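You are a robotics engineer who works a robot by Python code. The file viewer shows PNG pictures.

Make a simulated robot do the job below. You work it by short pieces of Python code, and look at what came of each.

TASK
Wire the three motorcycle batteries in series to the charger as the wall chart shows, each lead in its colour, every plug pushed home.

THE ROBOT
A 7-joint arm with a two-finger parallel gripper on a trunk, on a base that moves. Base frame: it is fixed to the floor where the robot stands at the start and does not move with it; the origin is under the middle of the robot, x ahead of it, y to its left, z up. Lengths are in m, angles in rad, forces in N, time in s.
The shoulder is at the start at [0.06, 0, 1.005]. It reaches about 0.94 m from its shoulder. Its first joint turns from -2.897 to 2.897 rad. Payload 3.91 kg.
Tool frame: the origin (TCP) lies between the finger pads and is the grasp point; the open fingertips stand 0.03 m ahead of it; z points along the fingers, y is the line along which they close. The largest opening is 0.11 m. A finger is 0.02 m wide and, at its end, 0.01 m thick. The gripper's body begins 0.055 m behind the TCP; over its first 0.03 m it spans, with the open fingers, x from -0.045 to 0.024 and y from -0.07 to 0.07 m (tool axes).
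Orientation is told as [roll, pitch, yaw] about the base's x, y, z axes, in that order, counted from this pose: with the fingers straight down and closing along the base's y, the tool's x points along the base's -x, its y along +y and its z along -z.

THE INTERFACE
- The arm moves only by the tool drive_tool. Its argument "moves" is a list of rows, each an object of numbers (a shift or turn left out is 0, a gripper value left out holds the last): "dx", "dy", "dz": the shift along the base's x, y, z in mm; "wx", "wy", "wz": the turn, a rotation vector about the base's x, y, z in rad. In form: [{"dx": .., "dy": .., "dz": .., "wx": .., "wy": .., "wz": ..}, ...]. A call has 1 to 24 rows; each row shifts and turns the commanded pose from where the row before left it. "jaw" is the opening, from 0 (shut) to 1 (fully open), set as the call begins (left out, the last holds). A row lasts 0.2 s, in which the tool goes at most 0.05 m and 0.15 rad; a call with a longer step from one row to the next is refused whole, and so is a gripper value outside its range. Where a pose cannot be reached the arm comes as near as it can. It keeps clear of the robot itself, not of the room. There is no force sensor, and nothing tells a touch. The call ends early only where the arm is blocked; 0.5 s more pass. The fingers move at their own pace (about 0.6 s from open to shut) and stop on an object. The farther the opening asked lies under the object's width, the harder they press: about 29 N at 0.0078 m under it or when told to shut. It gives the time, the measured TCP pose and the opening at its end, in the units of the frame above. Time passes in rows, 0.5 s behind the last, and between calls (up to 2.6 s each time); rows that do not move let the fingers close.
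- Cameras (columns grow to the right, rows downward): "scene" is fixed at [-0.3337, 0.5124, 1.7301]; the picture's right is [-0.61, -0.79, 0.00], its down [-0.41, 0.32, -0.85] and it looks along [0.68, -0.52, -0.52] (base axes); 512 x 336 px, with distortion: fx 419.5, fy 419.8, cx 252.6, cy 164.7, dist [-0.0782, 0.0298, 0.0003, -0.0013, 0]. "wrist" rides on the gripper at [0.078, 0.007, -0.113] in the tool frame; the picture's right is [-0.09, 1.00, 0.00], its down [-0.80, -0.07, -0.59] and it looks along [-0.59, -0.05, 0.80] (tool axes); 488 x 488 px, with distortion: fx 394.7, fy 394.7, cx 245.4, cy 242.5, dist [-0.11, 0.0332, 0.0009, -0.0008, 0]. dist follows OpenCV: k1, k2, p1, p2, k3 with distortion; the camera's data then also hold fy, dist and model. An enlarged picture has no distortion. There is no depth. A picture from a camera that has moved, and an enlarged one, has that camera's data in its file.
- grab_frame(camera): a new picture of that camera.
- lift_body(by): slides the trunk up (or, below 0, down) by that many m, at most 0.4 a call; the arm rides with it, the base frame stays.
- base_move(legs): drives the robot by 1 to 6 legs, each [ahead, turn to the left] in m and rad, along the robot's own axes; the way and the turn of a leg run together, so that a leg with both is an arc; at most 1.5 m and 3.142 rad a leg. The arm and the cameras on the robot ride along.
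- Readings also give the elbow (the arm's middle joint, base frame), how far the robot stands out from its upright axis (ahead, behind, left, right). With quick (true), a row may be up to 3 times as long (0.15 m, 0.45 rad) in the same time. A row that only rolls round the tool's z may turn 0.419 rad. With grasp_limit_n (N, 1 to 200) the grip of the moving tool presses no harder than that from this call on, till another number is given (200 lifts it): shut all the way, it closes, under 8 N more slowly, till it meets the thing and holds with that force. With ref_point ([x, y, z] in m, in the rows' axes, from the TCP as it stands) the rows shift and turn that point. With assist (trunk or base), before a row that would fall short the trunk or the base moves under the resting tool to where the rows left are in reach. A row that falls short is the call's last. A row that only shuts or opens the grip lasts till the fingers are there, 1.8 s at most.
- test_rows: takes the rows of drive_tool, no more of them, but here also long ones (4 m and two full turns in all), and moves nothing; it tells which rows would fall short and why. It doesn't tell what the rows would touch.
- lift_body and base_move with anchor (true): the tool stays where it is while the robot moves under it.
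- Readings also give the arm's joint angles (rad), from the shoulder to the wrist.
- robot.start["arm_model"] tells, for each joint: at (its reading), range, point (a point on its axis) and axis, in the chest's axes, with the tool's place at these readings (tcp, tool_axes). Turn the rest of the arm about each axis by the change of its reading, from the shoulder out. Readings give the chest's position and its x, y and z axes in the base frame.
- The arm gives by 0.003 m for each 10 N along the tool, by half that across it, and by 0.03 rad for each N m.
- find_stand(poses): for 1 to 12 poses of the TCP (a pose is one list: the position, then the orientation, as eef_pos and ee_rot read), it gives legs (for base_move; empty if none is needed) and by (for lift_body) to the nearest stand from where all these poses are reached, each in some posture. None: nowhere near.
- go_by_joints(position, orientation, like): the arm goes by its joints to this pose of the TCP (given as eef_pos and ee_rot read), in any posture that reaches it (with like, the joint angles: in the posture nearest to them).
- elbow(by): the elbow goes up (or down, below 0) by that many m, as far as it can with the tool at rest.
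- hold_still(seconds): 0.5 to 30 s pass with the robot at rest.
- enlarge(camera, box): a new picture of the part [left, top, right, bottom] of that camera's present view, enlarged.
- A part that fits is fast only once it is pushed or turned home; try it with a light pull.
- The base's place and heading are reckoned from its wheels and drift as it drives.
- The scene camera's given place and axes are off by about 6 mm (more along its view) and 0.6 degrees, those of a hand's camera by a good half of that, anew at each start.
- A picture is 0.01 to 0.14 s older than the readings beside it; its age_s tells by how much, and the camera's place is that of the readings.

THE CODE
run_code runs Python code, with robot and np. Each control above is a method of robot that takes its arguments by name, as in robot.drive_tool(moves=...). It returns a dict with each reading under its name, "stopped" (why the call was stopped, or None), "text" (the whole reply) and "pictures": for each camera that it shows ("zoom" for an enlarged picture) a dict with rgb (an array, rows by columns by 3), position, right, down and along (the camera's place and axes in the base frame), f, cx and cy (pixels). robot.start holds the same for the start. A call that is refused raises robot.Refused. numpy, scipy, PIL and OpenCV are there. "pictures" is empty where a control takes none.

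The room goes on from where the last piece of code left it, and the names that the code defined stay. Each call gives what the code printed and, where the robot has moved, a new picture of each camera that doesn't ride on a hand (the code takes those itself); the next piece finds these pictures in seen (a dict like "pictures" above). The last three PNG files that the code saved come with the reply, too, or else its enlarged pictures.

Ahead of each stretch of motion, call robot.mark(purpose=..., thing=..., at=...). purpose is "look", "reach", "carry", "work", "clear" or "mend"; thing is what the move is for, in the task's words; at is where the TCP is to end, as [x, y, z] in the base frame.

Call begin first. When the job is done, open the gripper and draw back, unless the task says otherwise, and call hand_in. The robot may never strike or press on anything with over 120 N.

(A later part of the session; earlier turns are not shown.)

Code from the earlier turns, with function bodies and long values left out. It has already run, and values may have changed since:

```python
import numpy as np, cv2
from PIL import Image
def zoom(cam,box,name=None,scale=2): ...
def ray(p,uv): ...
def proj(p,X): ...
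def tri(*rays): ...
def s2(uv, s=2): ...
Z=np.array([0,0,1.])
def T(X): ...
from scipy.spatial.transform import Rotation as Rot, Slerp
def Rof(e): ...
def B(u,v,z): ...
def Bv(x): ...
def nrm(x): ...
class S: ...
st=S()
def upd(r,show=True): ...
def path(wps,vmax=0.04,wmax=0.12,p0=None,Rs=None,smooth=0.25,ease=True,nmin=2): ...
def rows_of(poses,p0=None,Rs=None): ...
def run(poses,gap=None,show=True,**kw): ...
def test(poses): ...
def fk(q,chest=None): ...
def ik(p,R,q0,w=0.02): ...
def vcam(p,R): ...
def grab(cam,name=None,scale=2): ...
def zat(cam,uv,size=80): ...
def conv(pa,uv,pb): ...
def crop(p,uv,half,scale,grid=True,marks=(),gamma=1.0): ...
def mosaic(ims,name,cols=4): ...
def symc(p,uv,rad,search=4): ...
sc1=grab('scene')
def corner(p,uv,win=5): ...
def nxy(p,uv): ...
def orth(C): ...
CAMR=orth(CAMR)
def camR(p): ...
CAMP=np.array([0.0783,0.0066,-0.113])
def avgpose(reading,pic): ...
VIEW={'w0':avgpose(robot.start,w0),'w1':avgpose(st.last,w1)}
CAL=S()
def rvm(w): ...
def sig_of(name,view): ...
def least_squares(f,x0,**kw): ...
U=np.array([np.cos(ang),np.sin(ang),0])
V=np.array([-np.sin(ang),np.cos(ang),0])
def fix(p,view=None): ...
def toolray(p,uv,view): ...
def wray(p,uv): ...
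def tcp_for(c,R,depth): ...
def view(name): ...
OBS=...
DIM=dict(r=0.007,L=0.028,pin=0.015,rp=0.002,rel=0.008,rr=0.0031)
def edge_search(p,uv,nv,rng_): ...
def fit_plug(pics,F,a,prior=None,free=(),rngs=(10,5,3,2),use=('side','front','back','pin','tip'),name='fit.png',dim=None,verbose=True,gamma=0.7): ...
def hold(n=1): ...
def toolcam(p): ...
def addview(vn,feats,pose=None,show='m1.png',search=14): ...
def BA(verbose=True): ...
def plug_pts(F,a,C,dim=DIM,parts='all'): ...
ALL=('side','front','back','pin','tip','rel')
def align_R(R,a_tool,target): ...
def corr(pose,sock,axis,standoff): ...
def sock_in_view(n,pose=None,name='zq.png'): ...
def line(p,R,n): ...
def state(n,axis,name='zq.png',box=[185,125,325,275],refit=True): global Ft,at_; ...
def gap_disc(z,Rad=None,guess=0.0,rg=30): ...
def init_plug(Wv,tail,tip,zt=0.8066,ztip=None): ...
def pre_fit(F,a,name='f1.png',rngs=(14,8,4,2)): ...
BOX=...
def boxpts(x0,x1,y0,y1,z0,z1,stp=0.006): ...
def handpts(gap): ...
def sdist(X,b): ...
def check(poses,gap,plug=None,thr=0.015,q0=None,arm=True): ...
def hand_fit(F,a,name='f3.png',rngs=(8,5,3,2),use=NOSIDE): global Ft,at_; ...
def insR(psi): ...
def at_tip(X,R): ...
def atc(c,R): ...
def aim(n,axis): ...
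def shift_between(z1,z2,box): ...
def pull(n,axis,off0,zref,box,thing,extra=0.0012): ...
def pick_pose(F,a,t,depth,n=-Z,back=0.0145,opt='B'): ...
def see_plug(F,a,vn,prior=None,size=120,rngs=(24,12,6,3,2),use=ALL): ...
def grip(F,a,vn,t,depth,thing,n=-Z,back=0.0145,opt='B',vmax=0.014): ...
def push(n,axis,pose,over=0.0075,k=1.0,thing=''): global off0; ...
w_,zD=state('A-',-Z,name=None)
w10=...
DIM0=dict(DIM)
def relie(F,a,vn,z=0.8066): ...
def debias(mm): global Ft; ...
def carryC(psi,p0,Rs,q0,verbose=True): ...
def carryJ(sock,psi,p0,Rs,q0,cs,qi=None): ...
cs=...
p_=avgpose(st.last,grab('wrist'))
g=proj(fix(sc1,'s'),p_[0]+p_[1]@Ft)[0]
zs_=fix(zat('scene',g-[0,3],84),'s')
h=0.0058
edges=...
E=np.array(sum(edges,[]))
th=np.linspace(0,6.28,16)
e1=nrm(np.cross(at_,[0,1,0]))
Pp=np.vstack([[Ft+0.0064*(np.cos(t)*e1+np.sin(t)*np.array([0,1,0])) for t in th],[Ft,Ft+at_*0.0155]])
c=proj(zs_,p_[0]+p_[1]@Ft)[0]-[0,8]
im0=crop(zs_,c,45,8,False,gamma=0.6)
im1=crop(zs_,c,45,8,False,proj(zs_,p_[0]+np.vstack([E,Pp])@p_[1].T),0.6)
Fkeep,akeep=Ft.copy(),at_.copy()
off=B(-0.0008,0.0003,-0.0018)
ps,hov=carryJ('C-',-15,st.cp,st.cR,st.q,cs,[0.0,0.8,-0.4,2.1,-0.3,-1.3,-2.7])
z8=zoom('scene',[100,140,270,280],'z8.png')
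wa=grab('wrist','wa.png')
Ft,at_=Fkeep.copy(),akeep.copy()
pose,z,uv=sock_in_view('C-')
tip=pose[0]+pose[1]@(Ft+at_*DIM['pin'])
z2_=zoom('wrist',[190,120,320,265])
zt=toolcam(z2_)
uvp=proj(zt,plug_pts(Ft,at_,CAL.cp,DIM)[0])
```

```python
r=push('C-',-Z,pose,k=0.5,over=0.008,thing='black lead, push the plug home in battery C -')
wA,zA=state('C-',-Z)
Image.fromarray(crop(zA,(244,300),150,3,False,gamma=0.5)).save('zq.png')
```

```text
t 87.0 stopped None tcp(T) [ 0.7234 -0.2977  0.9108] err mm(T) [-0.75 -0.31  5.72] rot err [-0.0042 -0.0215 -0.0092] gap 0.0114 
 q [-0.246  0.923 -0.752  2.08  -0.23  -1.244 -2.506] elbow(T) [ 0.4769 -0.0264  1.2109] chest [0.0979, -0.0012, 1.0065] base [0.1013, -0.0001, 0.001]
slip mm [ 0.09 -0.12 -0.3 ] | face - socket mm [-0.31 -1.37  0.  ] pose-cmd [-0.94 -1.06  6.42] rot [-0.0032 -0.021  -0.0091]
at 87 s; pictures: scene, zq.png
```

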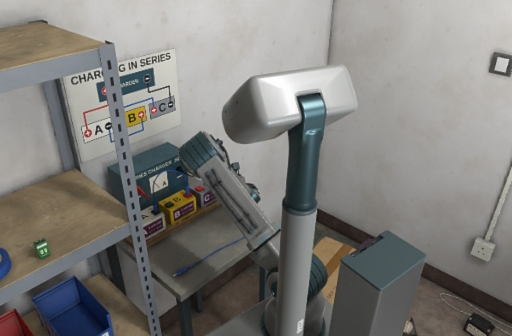

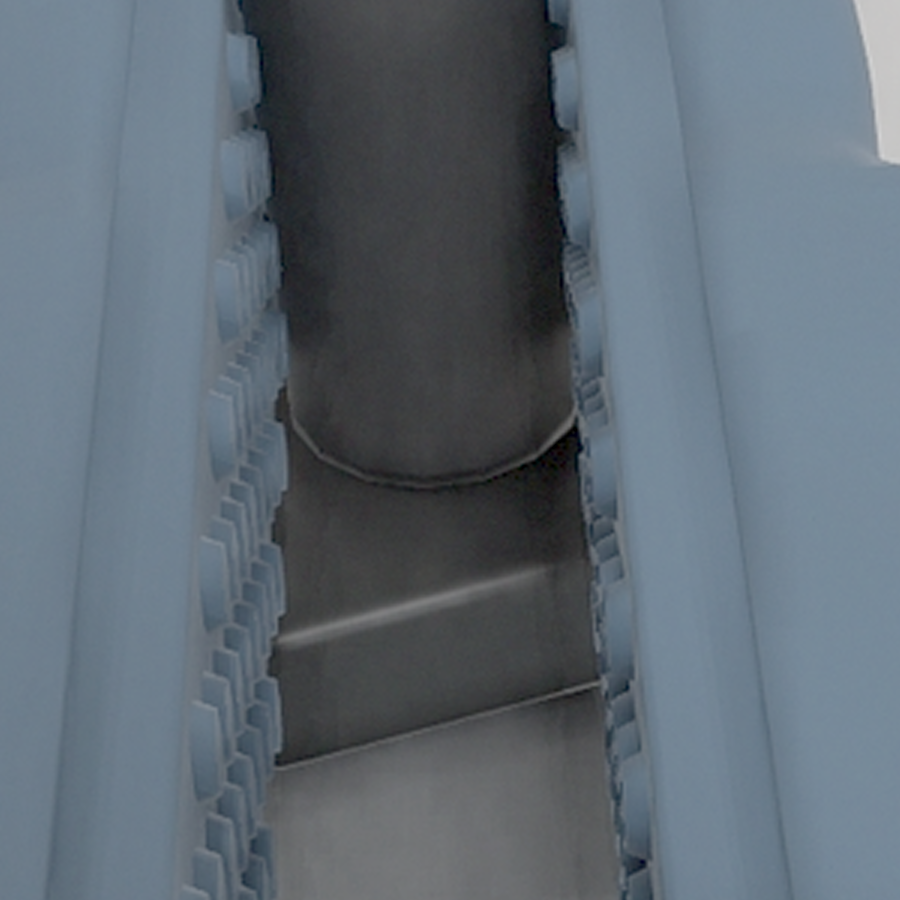

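```python
r=run(line(st.cp-0.0025*Z,st.cR,2))
wB,zB=state('C-',-Z,name=None); print('gap change',shift_between(zA,zB,(200,335,285,410)))
Image.fromarray(crop(zB,(244,300),150,3,False,gamma=0.5)).save('zq.png')
```

```text
t 87.6 stopped None tcp(T) [ 0.7232 -0.2976  0.9105] err mm(T) [-0.95 -0.27  7.92] rot err [-0.0067 -0.0302 -0.0072] gap 0.0114 
 q [-0.244  0.929 -0.75   2.079 -0.223 -1.257 -2.508] elbow(T) [ 0.4784 -0.0286  1.2086] chest [0.0975, -0.0011, 1.0065] base [0.1013, -0.0001, 0.001]
slip mm [0.02 0.14 0.07] | face - socket mm [-0.39 -1.13 -0.71] pose-cmd [-1.45 -0.46  8.11] rot [-0.0063 -0.0297 -0.0069]
gap change (-0.19, np.int64(-1), 0.99)
at 88 s; pictures: scene, zq.png
```

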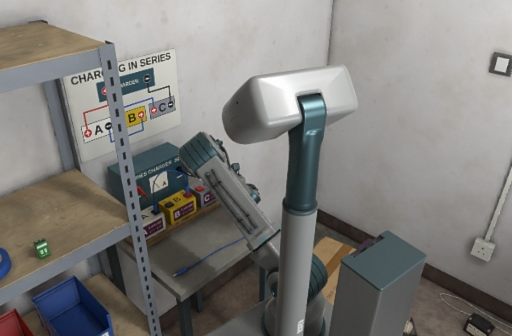

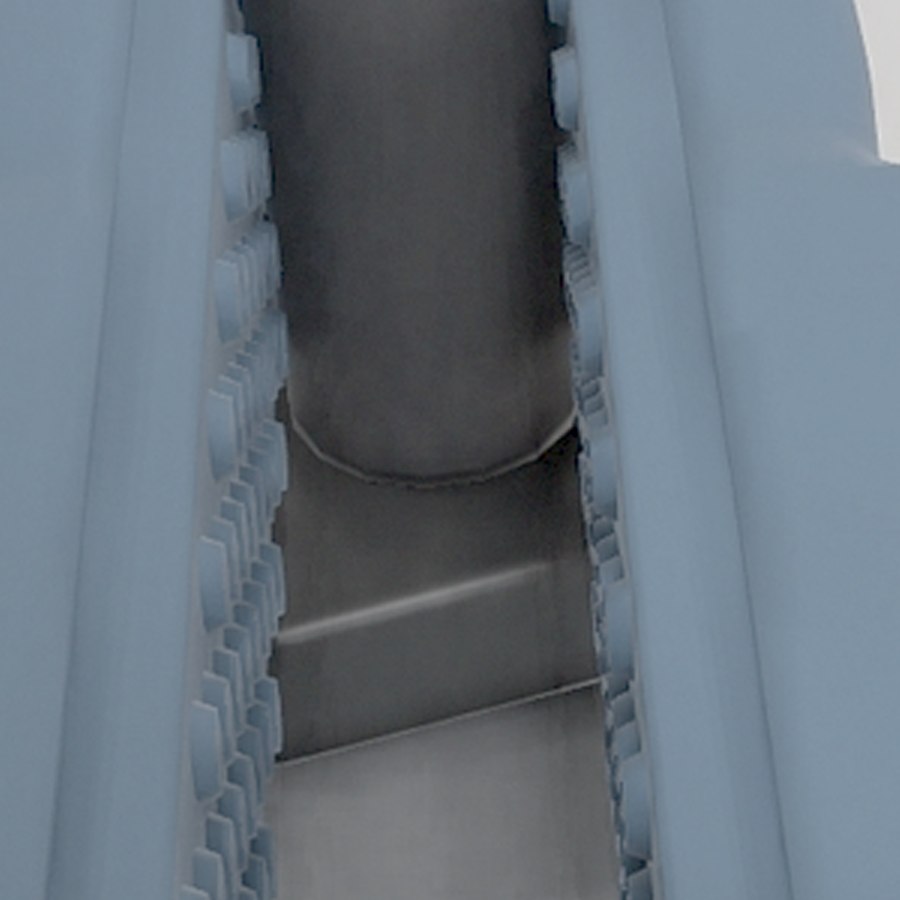

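```python
W11=[o for o in OBS if o[0]=='w11' and o[1]=='C+'][0]
for vn,n in (('w1','A-'),('w1','C-'),('w3','A+'),('w3','B-')):
    o=[o for o in OBS if o[0]==vn and o[1]==n][0]; zf=fix(o[2],vn); c=CAL.X[n]
    # rectified top view at the socket's height, 0.1 mm per px
    g=np.mgrid[-200:200,-200:200].reshape(2,-1).T*1e-4; X=c-g[:,:1]*U-g[:,1:]*V; uv=proj(zf,X).reshape(400,400,2).astype(np.float32)
    im=cv2.remap((255*(np.asarray(zf['rgb'])/255.)**0.55).astype(np.uint8),uv[...,0],uv[...,1],cv2.INTER_LINEAR)
    for k in range(50,400,50): cv2.line(im,(k,0),(k,8),(0,255,0),1); cv2.line(im,(0,k),(8,k),(0,255,0),1)
    globals().setdefault('tiles',[]).append(im)
mosaic(tiles[-4:],'m1.png',2)
# the same rectification for the pressed picture, on the plane of the plug's face
zt=toolcam(zB); Rw=avgpose(st.last,wB)[1]; g=np.mgrid[-200:200,-200:200].reshape(2,-1).T*1e-4
X=Ft+(-g[:,:1]*U-g[:,1:]*V)@Rw; uv=proj(zt,X).reshape(400,400,2).astype(np.float32)
Image.fromarray(cv2.remap((255*(np.asarray(zB['rgb'])/255.)**0.5).astype(np.uint8),uv[...,0],uv[...,1],cv2.INTER_LINEAR)).resize((800,800)).save('m2.png')
```

```text
at 88 s; pictures: m1.png, m2.png
```

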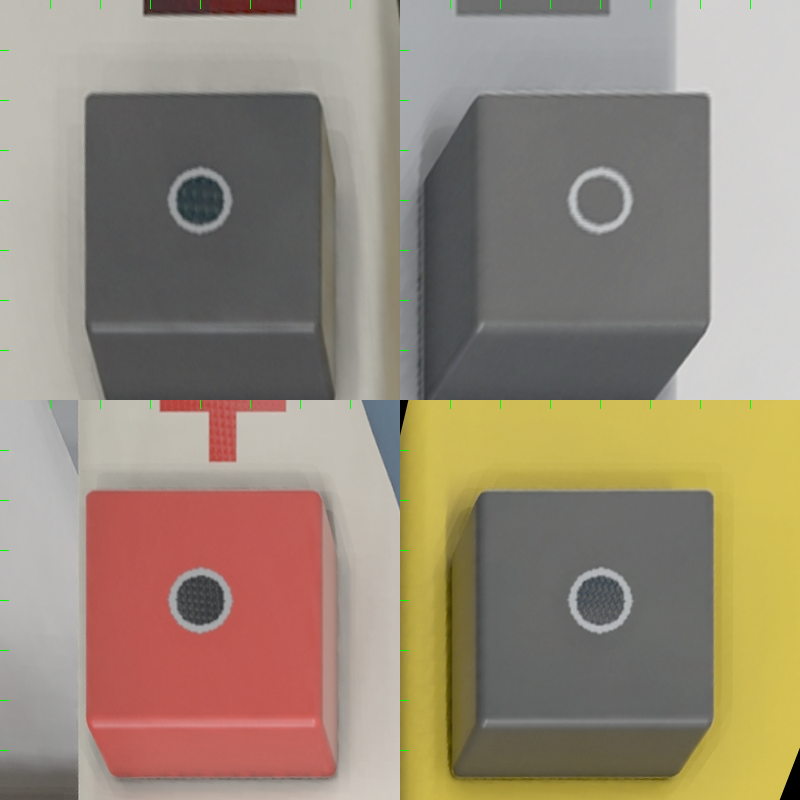

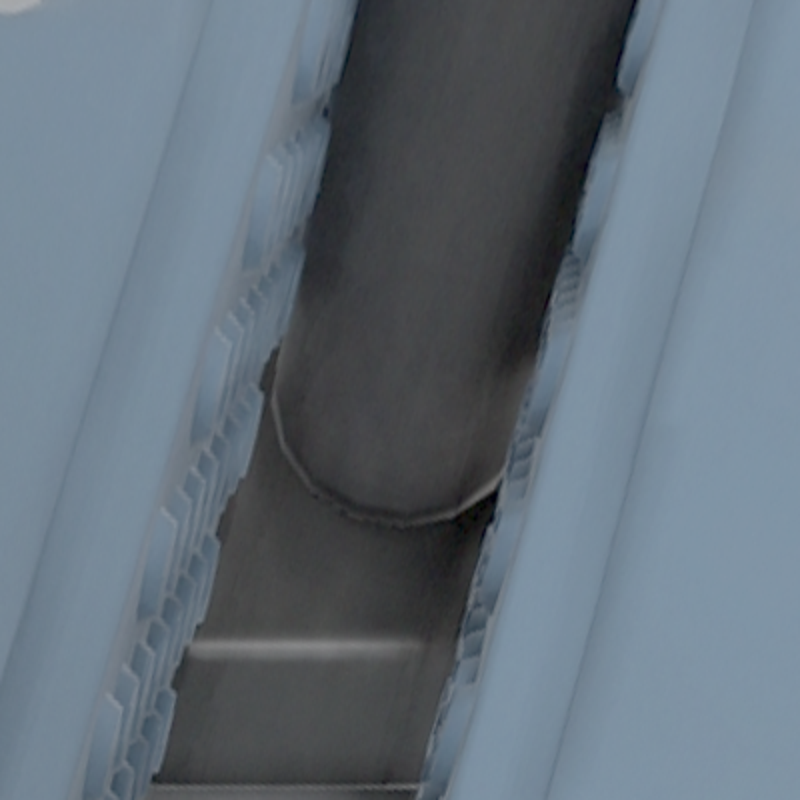

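```python
def face_height(z,F,a,Rw,name=None):
    """height of the plug's face over the foot of the terminal's front side (11.5 mm ahead of the axis)"""
    zt=toolcam(z); Ut,Vt,Zt=Rw.T@U,Rw.T@V,Rw.T@Z
    # shift F along the axis so that the front rim matches
    P_,Tn,K=plug_pts(F,a,CAL.cp,DIM0); m=K=='front'; uv=proj(zt,P_[m])[4:11]; dv=(proj(zt,P_[m]+a*0.001)[4:11]-uv); k=np.linalg.norm(dv,axis=1); e,g=edge_search(zt,uv,dv/k[:,None],5); s=np.median(((e-uv)*dv).sum(1)/k**2); F=F+a*s/1000
    nh=nrm(np.array([0,0,1.])-Zt[2]*Zt); out=[]
    for y in (-0.003,-0.0015,0,0.0015,0.003):
        b=F+np.array([0,y,0]); b=b-nh*((0.0115+(b-F)@Ut)/(nh@Ut))
        q0,q1=proj(zt,np.array([b-Zt*0.0075,b-Zt*0.0085])); kk=np.linalg.norm(q1-q0); n=(q1-q0)/kk
        t=proj(zt,np.array([b-Zt*0.0075+Vt*0.001]))[0]-q0; t/=np.linalg.norm(t); nv=np.array([-t[1],t[0]]); nv*=np.sign(nv@n)
        e,g=edge_search(zt,[q0],[nv],10); out.append(7.5+((e[0]-q0)@nv)/(kk*(n@nv)))
    print('rim shift',round(s,2),'height mm',np.round(out,2))
RA=[l for l in st.log if abs(l[0]-58.4)<0.06][0][2]
face_height(zD,np.array([-0.0157,0,0.0292]),nrm([-0.9868,-0.0056,0.162]),RA)
face_height(zA,Ft,at_,st.R); face_height(zB,Ft,at_,st.R)
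```

```text
rim shift 0.0 height mm [7.39 7.39 7.39 7.39 7.45]
rim shift -0.09 height mm [8.33 8.28 8.28 8.28 8.24]
rim shift -0.83 height mm [8.82 8.82 8.83 8.83 8.78]
at 88 s; pictures: none, as the robot has not moved
```

```python
off0=B(-0.0006,0,-0.0014)
zC=pull('C-',-Z,off0,zB,(200,335,285,410),'black lead, light pull on the plug in battery C -',extra=0.001)
face_height(zC,Ft,at_,st.R)
Image.fromarray(crop(zC,(244,300),150,3,False,gamma=0.5)).save('zq.png')
```

```text
dev 9.51
t 88.5 stopped None tcp(T) [ 0.7238 -0.2977  0.9113] err mm(T) [-0.35 -0.37 -1.8 ] rot err [-0.0002 -0.006  -0.0062] gap 0.0114 
 q [-0.253  0.911 -0.757  2.084 -0.244 -1.223 -2.503] elbow(T) [ 0.475  -0.0232  1.2163] chest [0.0989, 0.0001, 1.0054] base [0.1013, -0.0001, 0.001]
slip mm [ 0.08 -0.11 -0.28] | face - socket mm [-0.36 -0.22 -0.16] pose-cmd [-0.74  0.04 -1.38] rot [-0.0006 -0.0058 -0.0081]
gap change (0.48, np.int64(1), 0.99)
rim shift -0.09 height mm [8.44 8.4  8.4  8.4  8.35]
at 89 s; pictures: scene, zq.png
```

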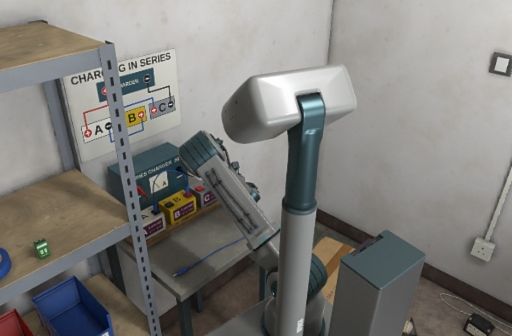

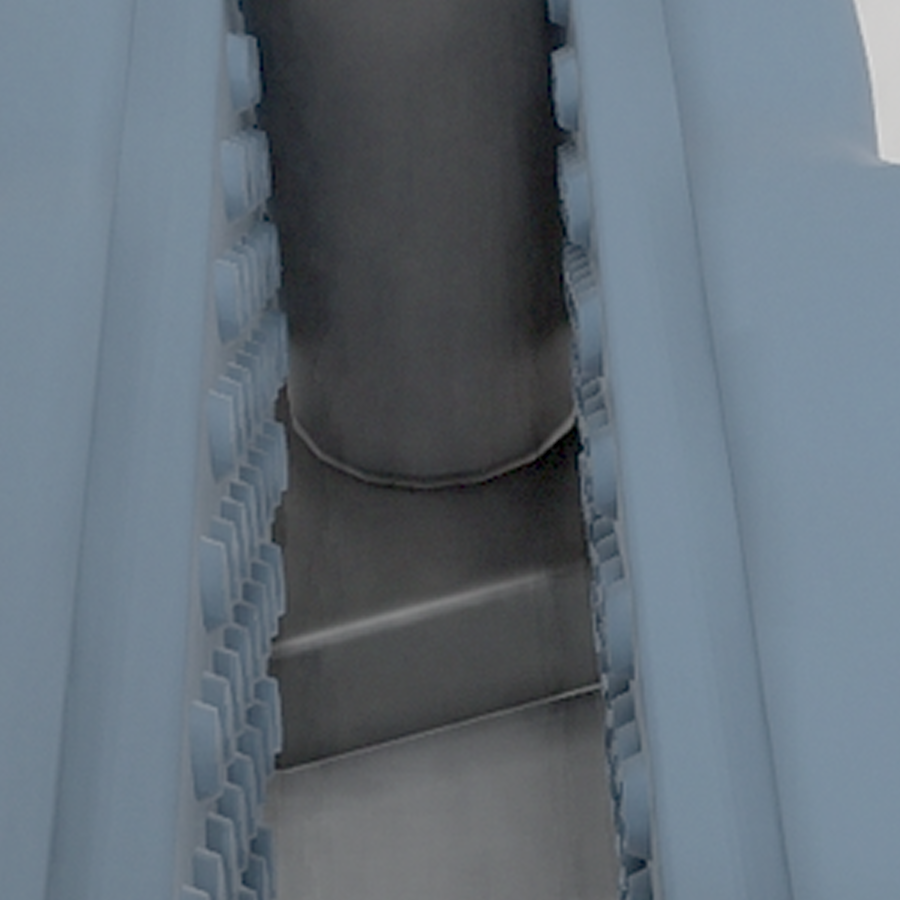

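```python
robot.mark(purpose='clear',thing='black lead, plug in battery C -',at=[float(x) for x in st.cp-st.cR[:,2]*0.04])
r=run(hold(1),gap=0.024)
zE=zoom('wrist',[185,125,325,275]); zF=zoom('wrist',[212,180,292,260])
face_height(zE,Ft,at_,st.R)
f,b,_=fit_plug([toolcam(zE)],Ft,at_,use=('side','front','back','rel'),name='f1.png',rngs=(6,3,2)); print(f,b,T(st.R@b))
Image.fromarray(crop(zF,(244,244),244,2,False,gamma=0.5)).save('zq.png')
```

```text
t 89.2 stopped None tcp(T) [ 0.7243 -0.2961  0.912 ] err mm(T) [ 0.22  1.25 -1.1 ] rot err [ 0.0052  0.0008 -0.0015] gap 0.0239 
 q [-0.25   0.908 -0.759  2.084 -0.262 -1.222 -2.496] elbow(T) [ 0.4714 -0.0225  1.2146] chest [0.0988, 0.0003, 1.0057] base [0.1013, -0.0001, 0.003]
rim shift -0.13 height mm [7.88 7.83 7.83 7.83 7.83]
{'back': (4, 0.59), 'front': (11, 0.4), 'rel': (7, 0.54), 'side': (19, 0.68)}
sd mm [0.36 0.04 0.5 ] ang [0.006 0.009] {}
[-0.0068  0.001   0.0172] [-0.9362  0.0009  0.3515] [ 0.1787 -0.0452 -0.9829]
at 89 s; pictures: scene, f1.png, zq.png
```

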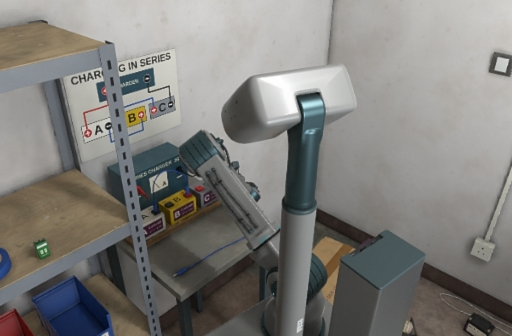

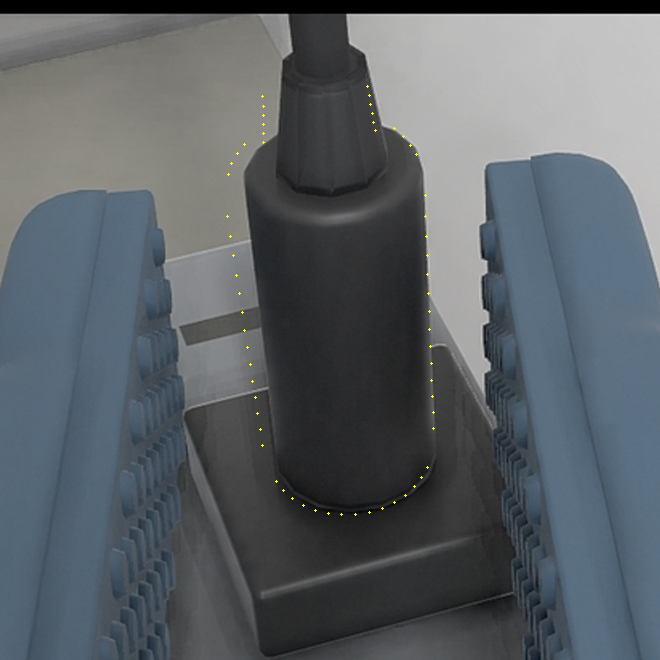

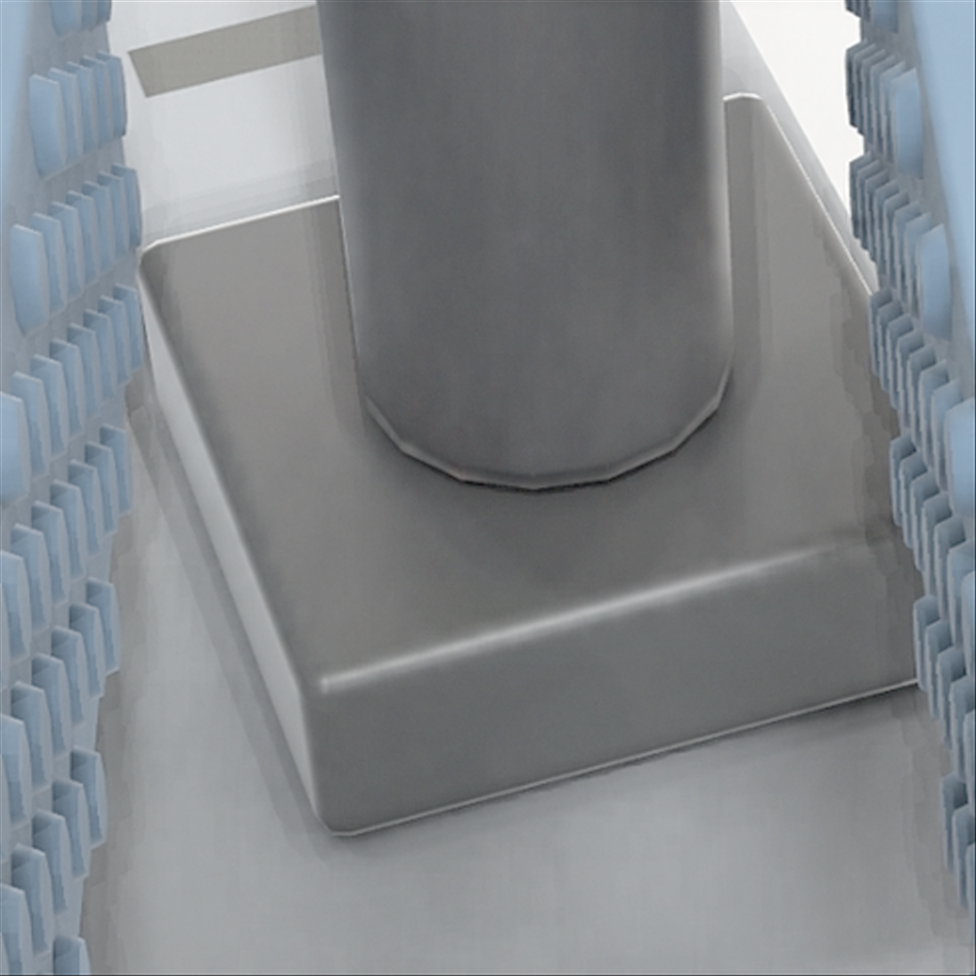

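```python
DIM.update(DIM0)
lg=[l for l in st.log if abs(l[0]-85.0)<0.06][0]; Wa=fix(wa,(lg[1],lg[2])); Z8=fix(z8,'s')
for uvs in [(540,167),(555,168),(567,162),(574,152)]:
    best=min(((tri(ray(Z8,s2(uvs)),ray(Wa,s2(q))),q) for q in [(33,310),(28,340),(25,370),(28,395),(38,385),(46,350),(52,300),(54,250),(52,150)]),key=lambda x:x[0][1][0]); print(uvs,best[1],T(best[0][0]),round(best[0][1][0],4))
BOX['pC-']=(0.74,0.753,-0.31,-0.296,0.89,0.98)
W10=fix(w10,VIEW['w10']); Fb,ab=init_plug(W10,(106,199),(180,380)); print(T(Fb),T(ab))
pg,Rg=pick_pose(Fb,ab,10,0.0041); pre=pg-Rg[:,2]*0.035
def shaped(p0,Rs,q0,p1,R1,qi,mid,vmax=0.04,wmax=0.14,first=None,last=None):
    q1,_=ik(first[0] if first else p0,first[1] if first else Rs,q0); q2,e=ik(p1,R1,np.array(qi)); print('goal q',np.round(q2,2),round(e,3))
    wp=([first] if first else [])+[(Bv(c),fk(q1+(q2-q1)*k)[1]) for k,c in mid]+([last] if last else [])+[(p1,R1)]
    return path(wp,vmax=vmax,wmax=wmax,p0=p0,Rs=Rs,smooth=0.2)
out=st.cp-st.cR[:,2]*0.04+0.003*Z
ps=shaped(st.cp,st.cR,st.q,pre-off,Rg,[-0.4,0.7,-1.0,2.1,-2.34,-0.8,-2.55],[(0.25,(0.64,-0.275,0.925)),(0.5,(0.595,-0.265,0.925)),(0.75,(0.55,-0.255,0.905))],first=(out,st.cR))
qp=check(ps,0.024); test(ps); print('elbow',T(fk(qp)[2][3]))
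```

```text
(540, 167) (25, 370) [ 0.7776 -0.21    0.9389] 0.0003
(555, 168) (28, 395) [ 0.7642 -0.2139  0.9418] 0.0
(567, 162) (38, 385) [ 0.7568 -0.2198  0.9479] 0.0002
(574, 152) (46, 350) [ 0.7545 -0.2252  0.9555] 0.0004
init len 0.05016653799564421
[ 0.5082 -0.2706  0.8066] [-0.1098 -0.994   0.    ]
goal q [-0.55  0.66 -1.06  2.17 -2.42 -0.65 -2.6 ] 0.0
19 rows; near: {'finger/pC-': (4.5, 0), 'finger/tC-': (8.7, 0)}
 q end [-0.69  0.92 -1.33  2.17 -2.1  -0.88 -2.87  0.  ] max step [0.04 0.04 0.05 0.07 0.18 0.06 0.06] max err 0.0
every row is in reach
elbow [0.442  0.095  1.2289]
at 89 s; pictures: scene
```

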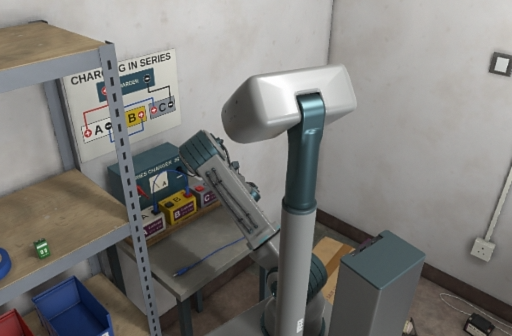

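```python
robot.mark(purpose='reach',thing='second blue lead, right plug',at=[float(x) for x in pg])
r=run(ps)
F,a,w13=see_plug(Fb,ab,'w13'); z8=zoom('scene',[100,140,270,280],'z8.png')
```

```text
t 93.5 stopped None tcp(T) [ 0.5114 -0.2463  0.8674] err mm(T) [-0.33 -0.33 -0.97] rot err [-0.0061 -0.0053  0.0005] gap 0.0239 
 q [-0.672  0.862 -1.285  2.178 -2.145 -0.819 -2.833] elbow(T) [0.4328 0.0854 1.2422] chest [0.0995, 0.0005, 1.007] base [0.1013, -0.0001, 0.001]
{'back': (8, 0.81), 'front': (15, 0.43), 'pin': (11, 0.15), 'rel': (12, 0.19), 'side': (28, 0.25), 'tip': (3, 0.27)}
sd mm [0.02 0.18 0.23] ang [0.002 0.004] {}
F [ 0.5078 -0.2711  0.8057] a [-0.1055 -0.9943  0.0147] off [-0.1166  0.7449 -0.4218]
at 93 s; pictures: scene, w13.png, f1.png, z8.png
```

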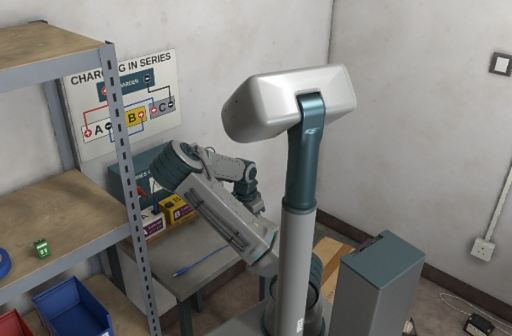

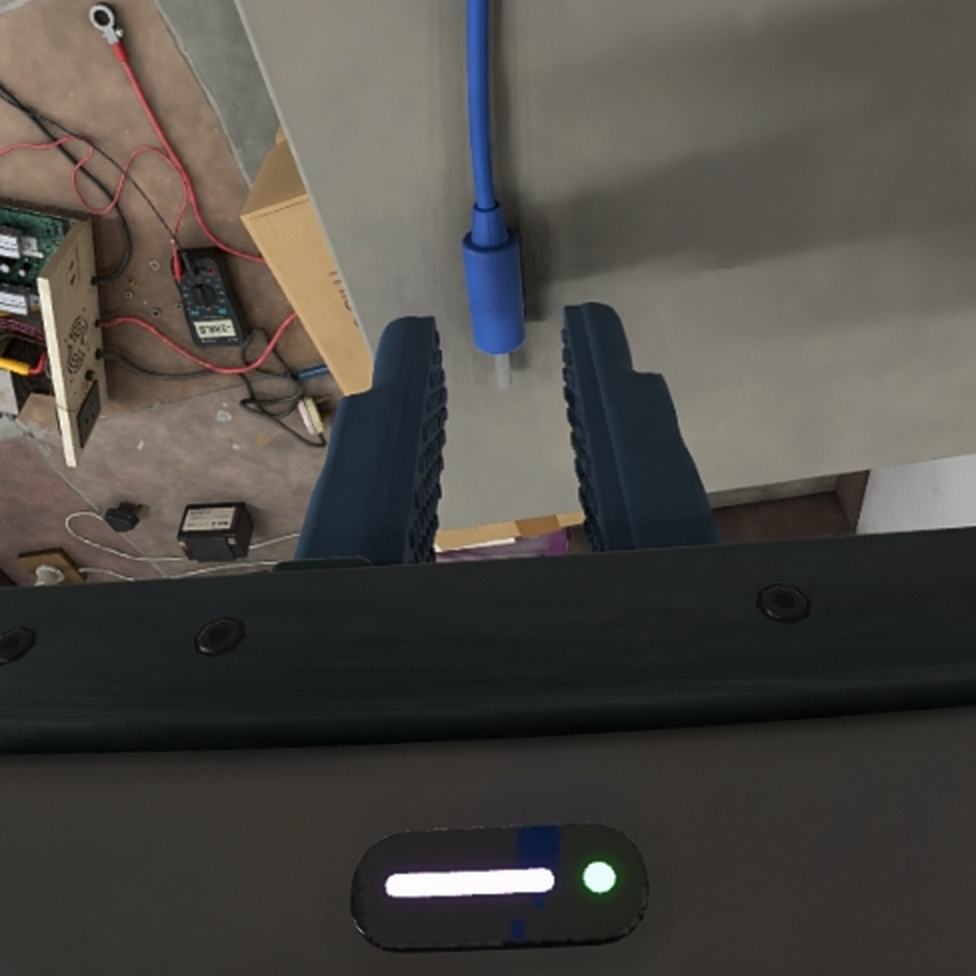

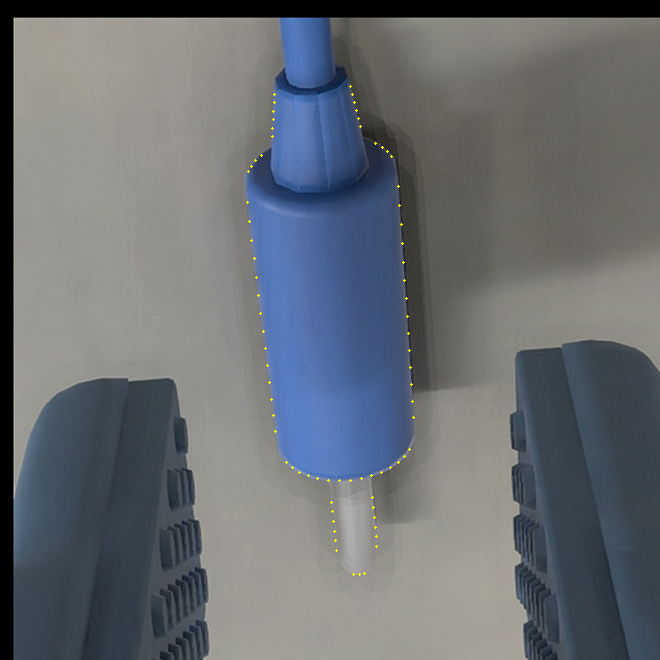

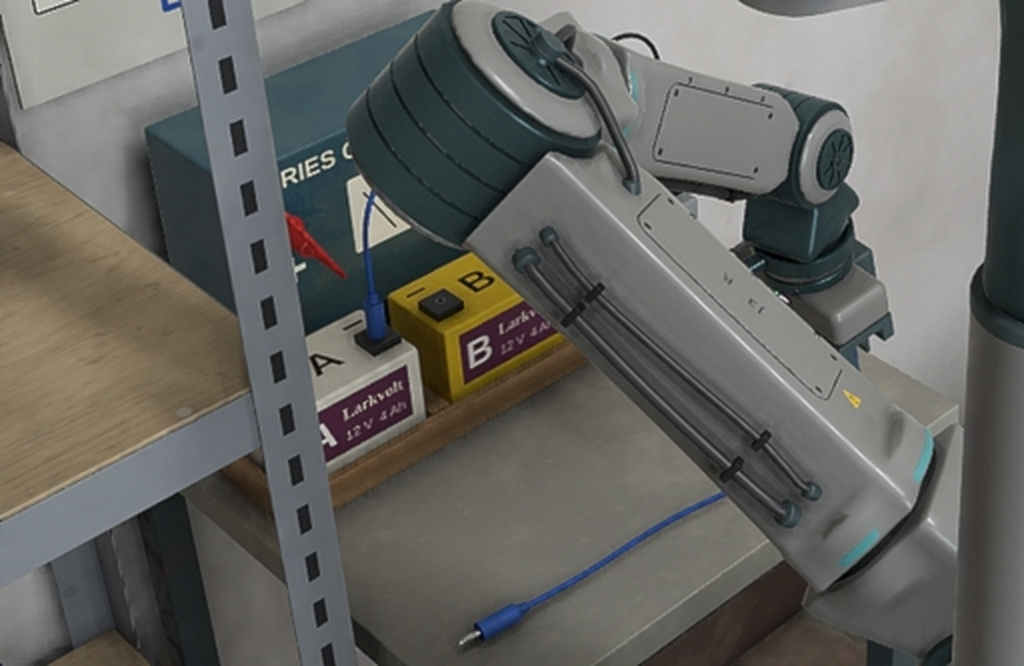

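```python
CH=np.median([l[6] for l in st.log if l[0]>20],0); print(CH)
def avgpose(reading,pic):
    p1=np.array(reading['eef_pos']);R1=Rof(reading['ee_rot'])
    p2,R2,_=fk(np.array(reading['joint angles']),CH)
    R3=camR(pic)@CAMR.T; p3=np.array(pic['position'])-R3@CAMP
    return (p1+p2+p3)/3, Rot.from_matrix(np.array([R1,R2,R3])).mean().as_matrix()
VIEW['w13']=avgpose(st.last,w13)
Wv=fix(w13,VIEW['w13']); zz_=fix(zat('wrist',proj(Wv,F-a*0.01)[0],110),VIEW['w13']); o=Wv['position']; F=o+(F-o)*(0.8066-o[2])/(F[2]-o[2])
F,a,d=fit_plug([zz_],F,nrm([a[0],a[1],0]),prior=lambda F,a:[(F[2]-0.8066)/1e-4,a[2]/0.002],free=('r','L'),rngs=(8,4,2),use=ALL,name=None); print(T(F),T(a))
f,b=grip(F,a,'w13',10,0.0041,'second blue lead, right plug')
p_=avgpose(st.last,grab('wrist')); print('from world',p_[1].T@(F-p_[0]),p_[1].T@a)
if abs(f[1])<0.003 and (f-b*0.014)[2]<0.0283:
    r=run(hold(1),gap=0); hand_fit(f*[1,0,1],b*[1,0,1])
    cs=[(0.22,(0.54,-0.235,0.875)),(0.48,(0.595,-0.205,0.92)),(0.75,(0.655,-0.195,0.94)),(0.97,(0.708,-0.218,0.941))]
    ps,hov=carryJ('C+',47,st.cp,st.cR,st.q,cs,[0.1,0.85,-0.6,1.7,-1.3,-1.55,-2.5]); test(ps)
```

```text
[ 0.099  -0.0001  1.0051]
{'back': (8, 0.5), 'front': (15, 0.47), 'pin': (12, 0.24), 'rel': (12, 0.63), 'side': (28, 0.03), 'tip': (3, 0.26)}
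sd mm [0.02 0.08 0.1 ] ang [0.001 0.002] {'r': np.float64(0.0064), 'L': np.float64(0.02781)}
[ 0.5078 -0.2701  0.8066] [-0.1059 -0.9944 -0.0004]
5 rows; near: {'finger/table': (0.8, 4)}
t 94.8 stopped None tcp(T) [ 0.5089 -0.2502  0.8313] err mm(T) [-1.19  1.6  -1.83] rot err [-0.0055 -0.0053 -0.0075] gap 0.0239 
 q [-0.532  0.794 -1.07   2.187 -2.185 -0.644 -2.796] elbow(T) [0.435  0.0449 1.2614] chest [0.0993, 0.0002, 1.0066] base [0.1013, -0.0001, 0.001]
{'back': (8, 0.36), 'front': (15, 0.96), 'pin': (12, 0.08), 'rel': (12, 0.28), 'side': (28, 0.17), 'tip': (3, 0.15)}
sd mm [0.13 0.02 0.19] ang [0.002 0.003] {}
in tool F [-0.0155  0.0001  0.0291] a [-0.9871  0.0084  0.16  ] tilt 9.2 centre [-0.0018 -0.0001  0.0269] pose-cmd [-0.2462  1.1583 -1.901 ]
from world [-0.0149 -0.      0.0278] [-0.984   0.0064  0.1783]
t 95.3 stopped None tcp(T) [ 0.5091 -0.2497  0.8313] err mm(T) [-1.01  2.08 -1.83] rot err [-0.0064 -0.0043  0.0013] gap 0.0116 
 q [-0.531  0.792 -1.068  2.189 -2.185 -0.642 -2.805] elbow(T) [0.435  0.045  1.2595] chest [0.0994, 0.0004, 1.0066] base [0.1013, -0.0001, 0.001]
{'back': (8, 0.46), 'front': (15, 0.98), 'pin': (12, 0.26), 'rel': (12, 0.55), 'tip': (3, 0.19)}
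sd mm [0.18 0.02 0.28] ang [0.003 0.004] {}
Ft [-0.0159  0.      0.0291] a [-0.9875  0.0019  0.1575] tilt 9.1 tip [-0.0312  0.      0.0315]
goal q [ 0.18  0.96 -0.53  1.58 -1.34 -1.73 -2.42] 0.0 elbow [ 0.4601 -0.1561  1.1994]
19 rows; near: {'housing/pC-': (9.4, 18), 'plug/tC+': (11.3, 18), 'plug/table': (11.6, 0), 'finger/table': (13.2, 0), 'plug/batt': (19.2, 18)}
 q end [ 0.17  0.96 -0.54  1.58 -1.33 -1.74 -2.42  0.  ] max step [0.06 0.05 0.06 0.08 0.08 0.09 0.04] max err 0.0
  elbow v max 0.05 u max 0.462 end [ 0.462  -0.1537  1.198 ]
every row is in reach
at 95 s; pictures: scene, f1.png, f3.png
```

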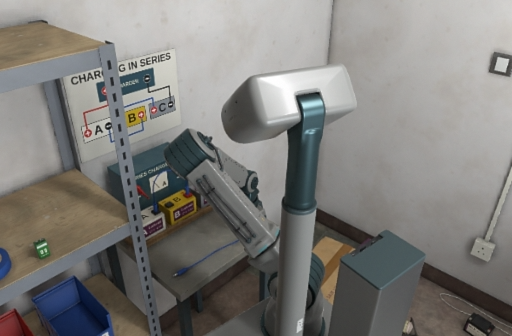

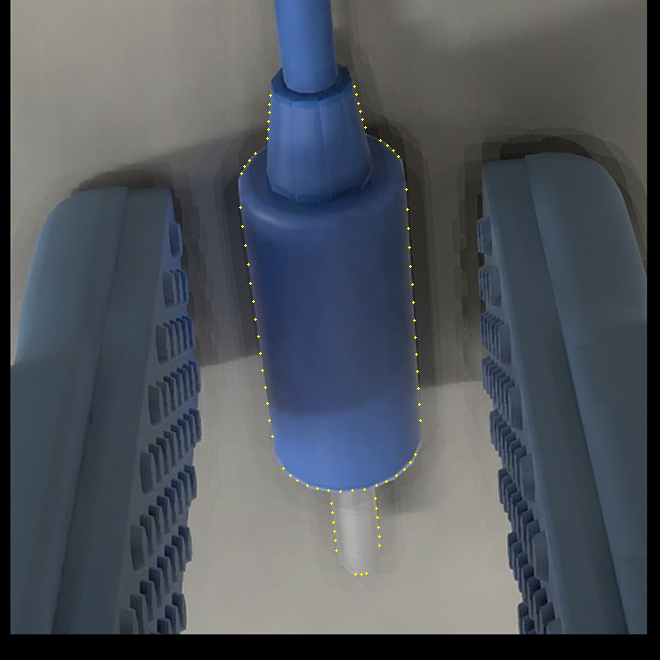

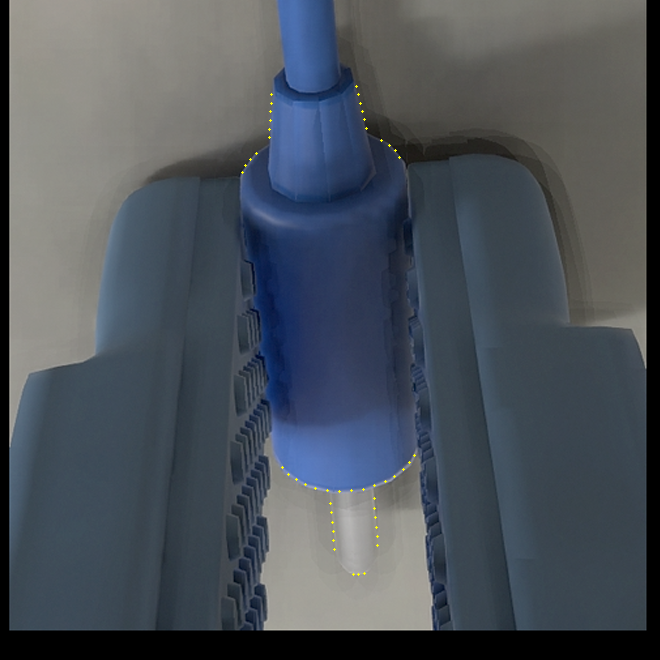

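```python
debias(0.9); Fkeep,akeep=Ft.copy(),at_.copy()
ps,hov=carryJ('C+',42,st.cp,st.cR,st.q,cs,[0.1,0.85,-0.6,1.7,-1.3,-1.55,-2.5])
robot.mark(purpose='carry',thing='second blue lead, plug for battery C +',at=[float(x) for x in hov])
r=run(ps)
pose,tip=aim('C+',-Z); z8=zoom('scene',[100,140,270,280],'z8.png'); wa=grab('wrist','wa.png')
```

```text
goal q [ 0.16  0.92 -0.53  1.66 -1.29 -1.67 -2.45] 0.0 elbow [ 0.4562 -0.148   1.2105]
19 rows; near: {'plug/tC+': (11.3, 18), 'plug/table': (12.4, 0), 'finger/table': (13.3, 0), 'housing/pC-': (13.5, 18), 'plug/batt': (19.2, 18)}
 q end [ 0.15  0.93 -0.55  1.66 -1.27 -1.69 -2.44  0.  ] max step [0.06 0.05 0.06 0.07 0.09 0.08 0.04] max err 0.0
  elbow v max 0.05 u max 0.459 end [ 0.4594 -0.1439  1.2082]
t 99.6 stopped None tcp(T) [ 0.7285 -0.2421  0.939 ] err mm(T) [ 0.04 -1.14 -0.64] rot err [-0.002   0.0004 -0.0029] gap 0.0116 
 q [ 0.155  0.92  -0.538  1.667 -1.279 -1.676 -2.447] elbow(T) [ 0.4568 -0.1446  1.2087] chest [0.0996, -0.0002, 1.0047] base [0.1013, -0.0001, 0.001]
{'back': (8, 0.74), 'front': (15, 0.26), 'pin': (12, 0.25), 'rel': (12, 0.49), 'tip': (3, 0.03)}
sd mm [0.18 0.02 0.27] ang [0.003 0.004] {}
Ft [-0.0155  0.0001  0.0283] a [-0.9867  0.0021  0.1623] tilt 9.3 tip [-0.0308  0.0001  0.0308]
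sym 0.98 shift mm [-0.5615  1.116   0.3283]
tip-socket mm [-0.6104  0.2611  9.8062] axis [ 0.0037  0.0018 -1.    ] pose-cmd [-1.4325  0.698  -0.7997]
at 100 s; pictures: scene, zq.png, z8.png, wa.png
```

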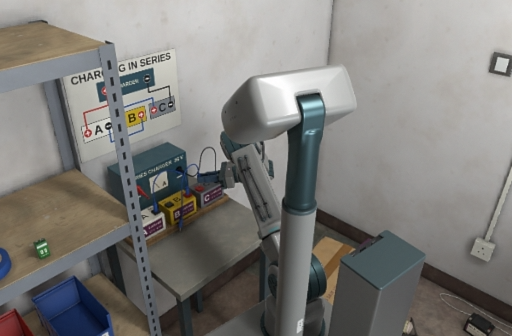

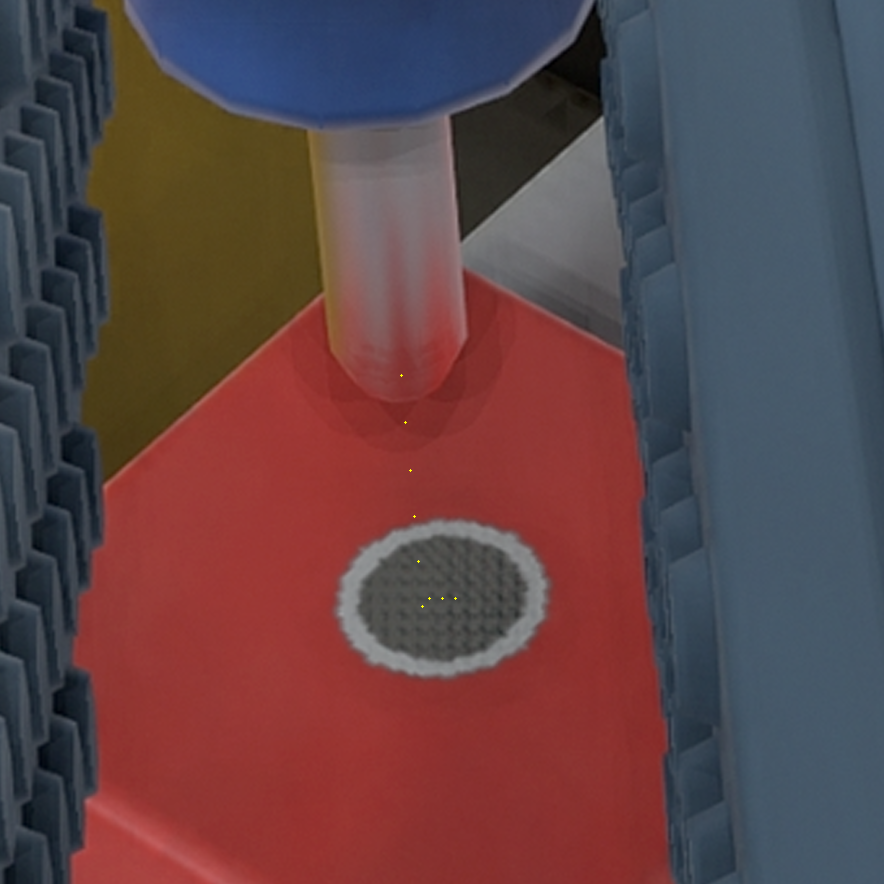

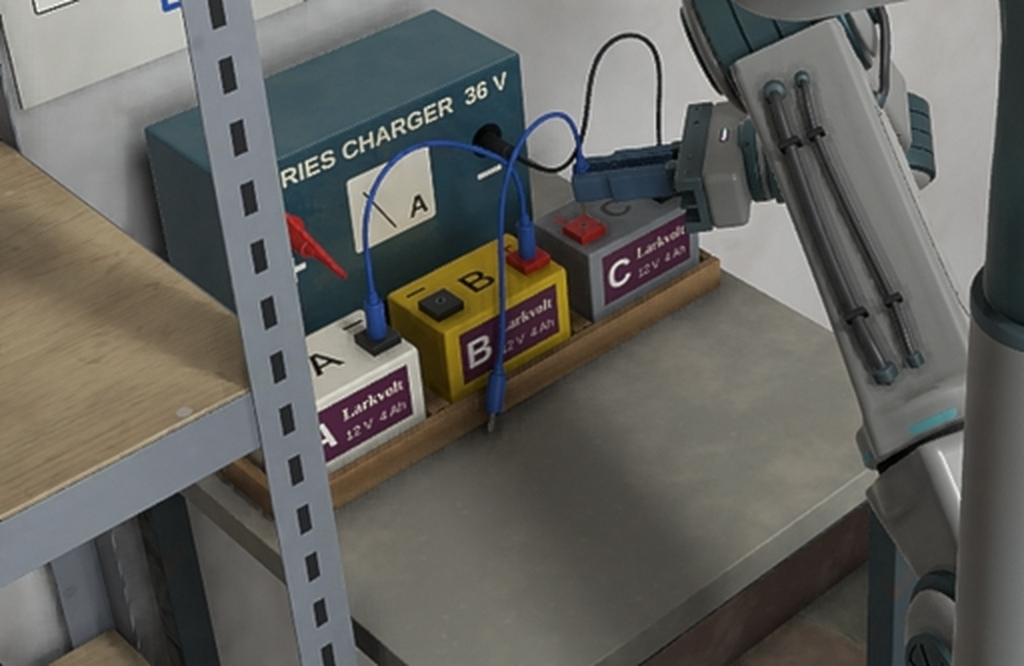

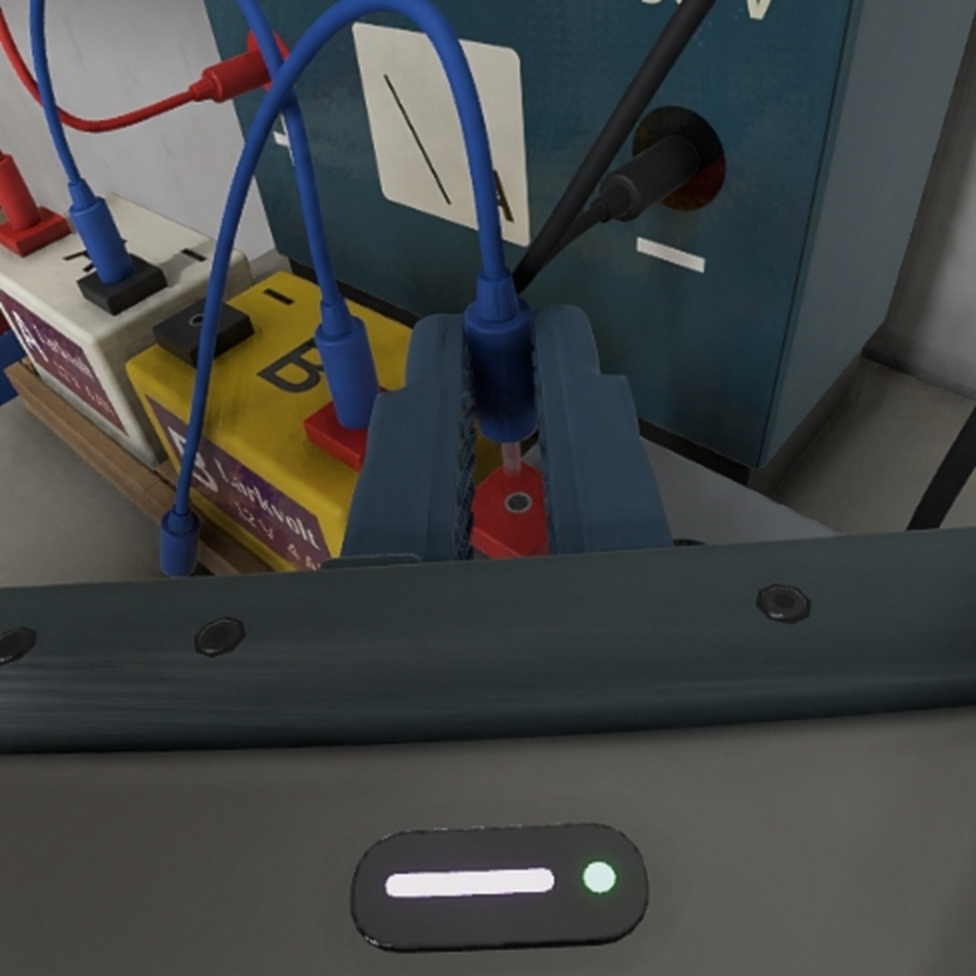

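```python
r=push('C+',-Z,pose,k=1.0,over=0.0075,thing='second blue lead, push the plug home in battery C +')
wA,zA=state('C+',-Z); face_height(zA,Ft,at_,st.R)
z8=zoom('scene',[130,160,230,250],'z8.png')
```

```text
t 101.6 stopped None tcp(T) [ 0.7279 -0.2412  0.9135] err mm(T) [-1.22 -0.02  6.59] rot err [ 0.0037 -0.0145  0.0025] gap 0.0116 
 q [ 0.161  0.988 -0.532  1.649 -1.246 -1.696 -2.491] elbow(T) [ 0.4683 -0.1496  1.1858] chest [0.0986, 0.0001, 1.0073] base [0.1013, -0.0001, 0.001]
slip mm [-0.11  0.06  0.31] | face - socket mm [ 0.55 -0.62 -1.8 ] pose-cmd [-1.37 -0.22  4.68] rot [ 0.0042 -0.0149  0.0001]
rim shift -0.22 height mm [7.79 7.78 7.73 8.57 6.44]
at 102 s; pictures: scene, zq.png, z8.png
```

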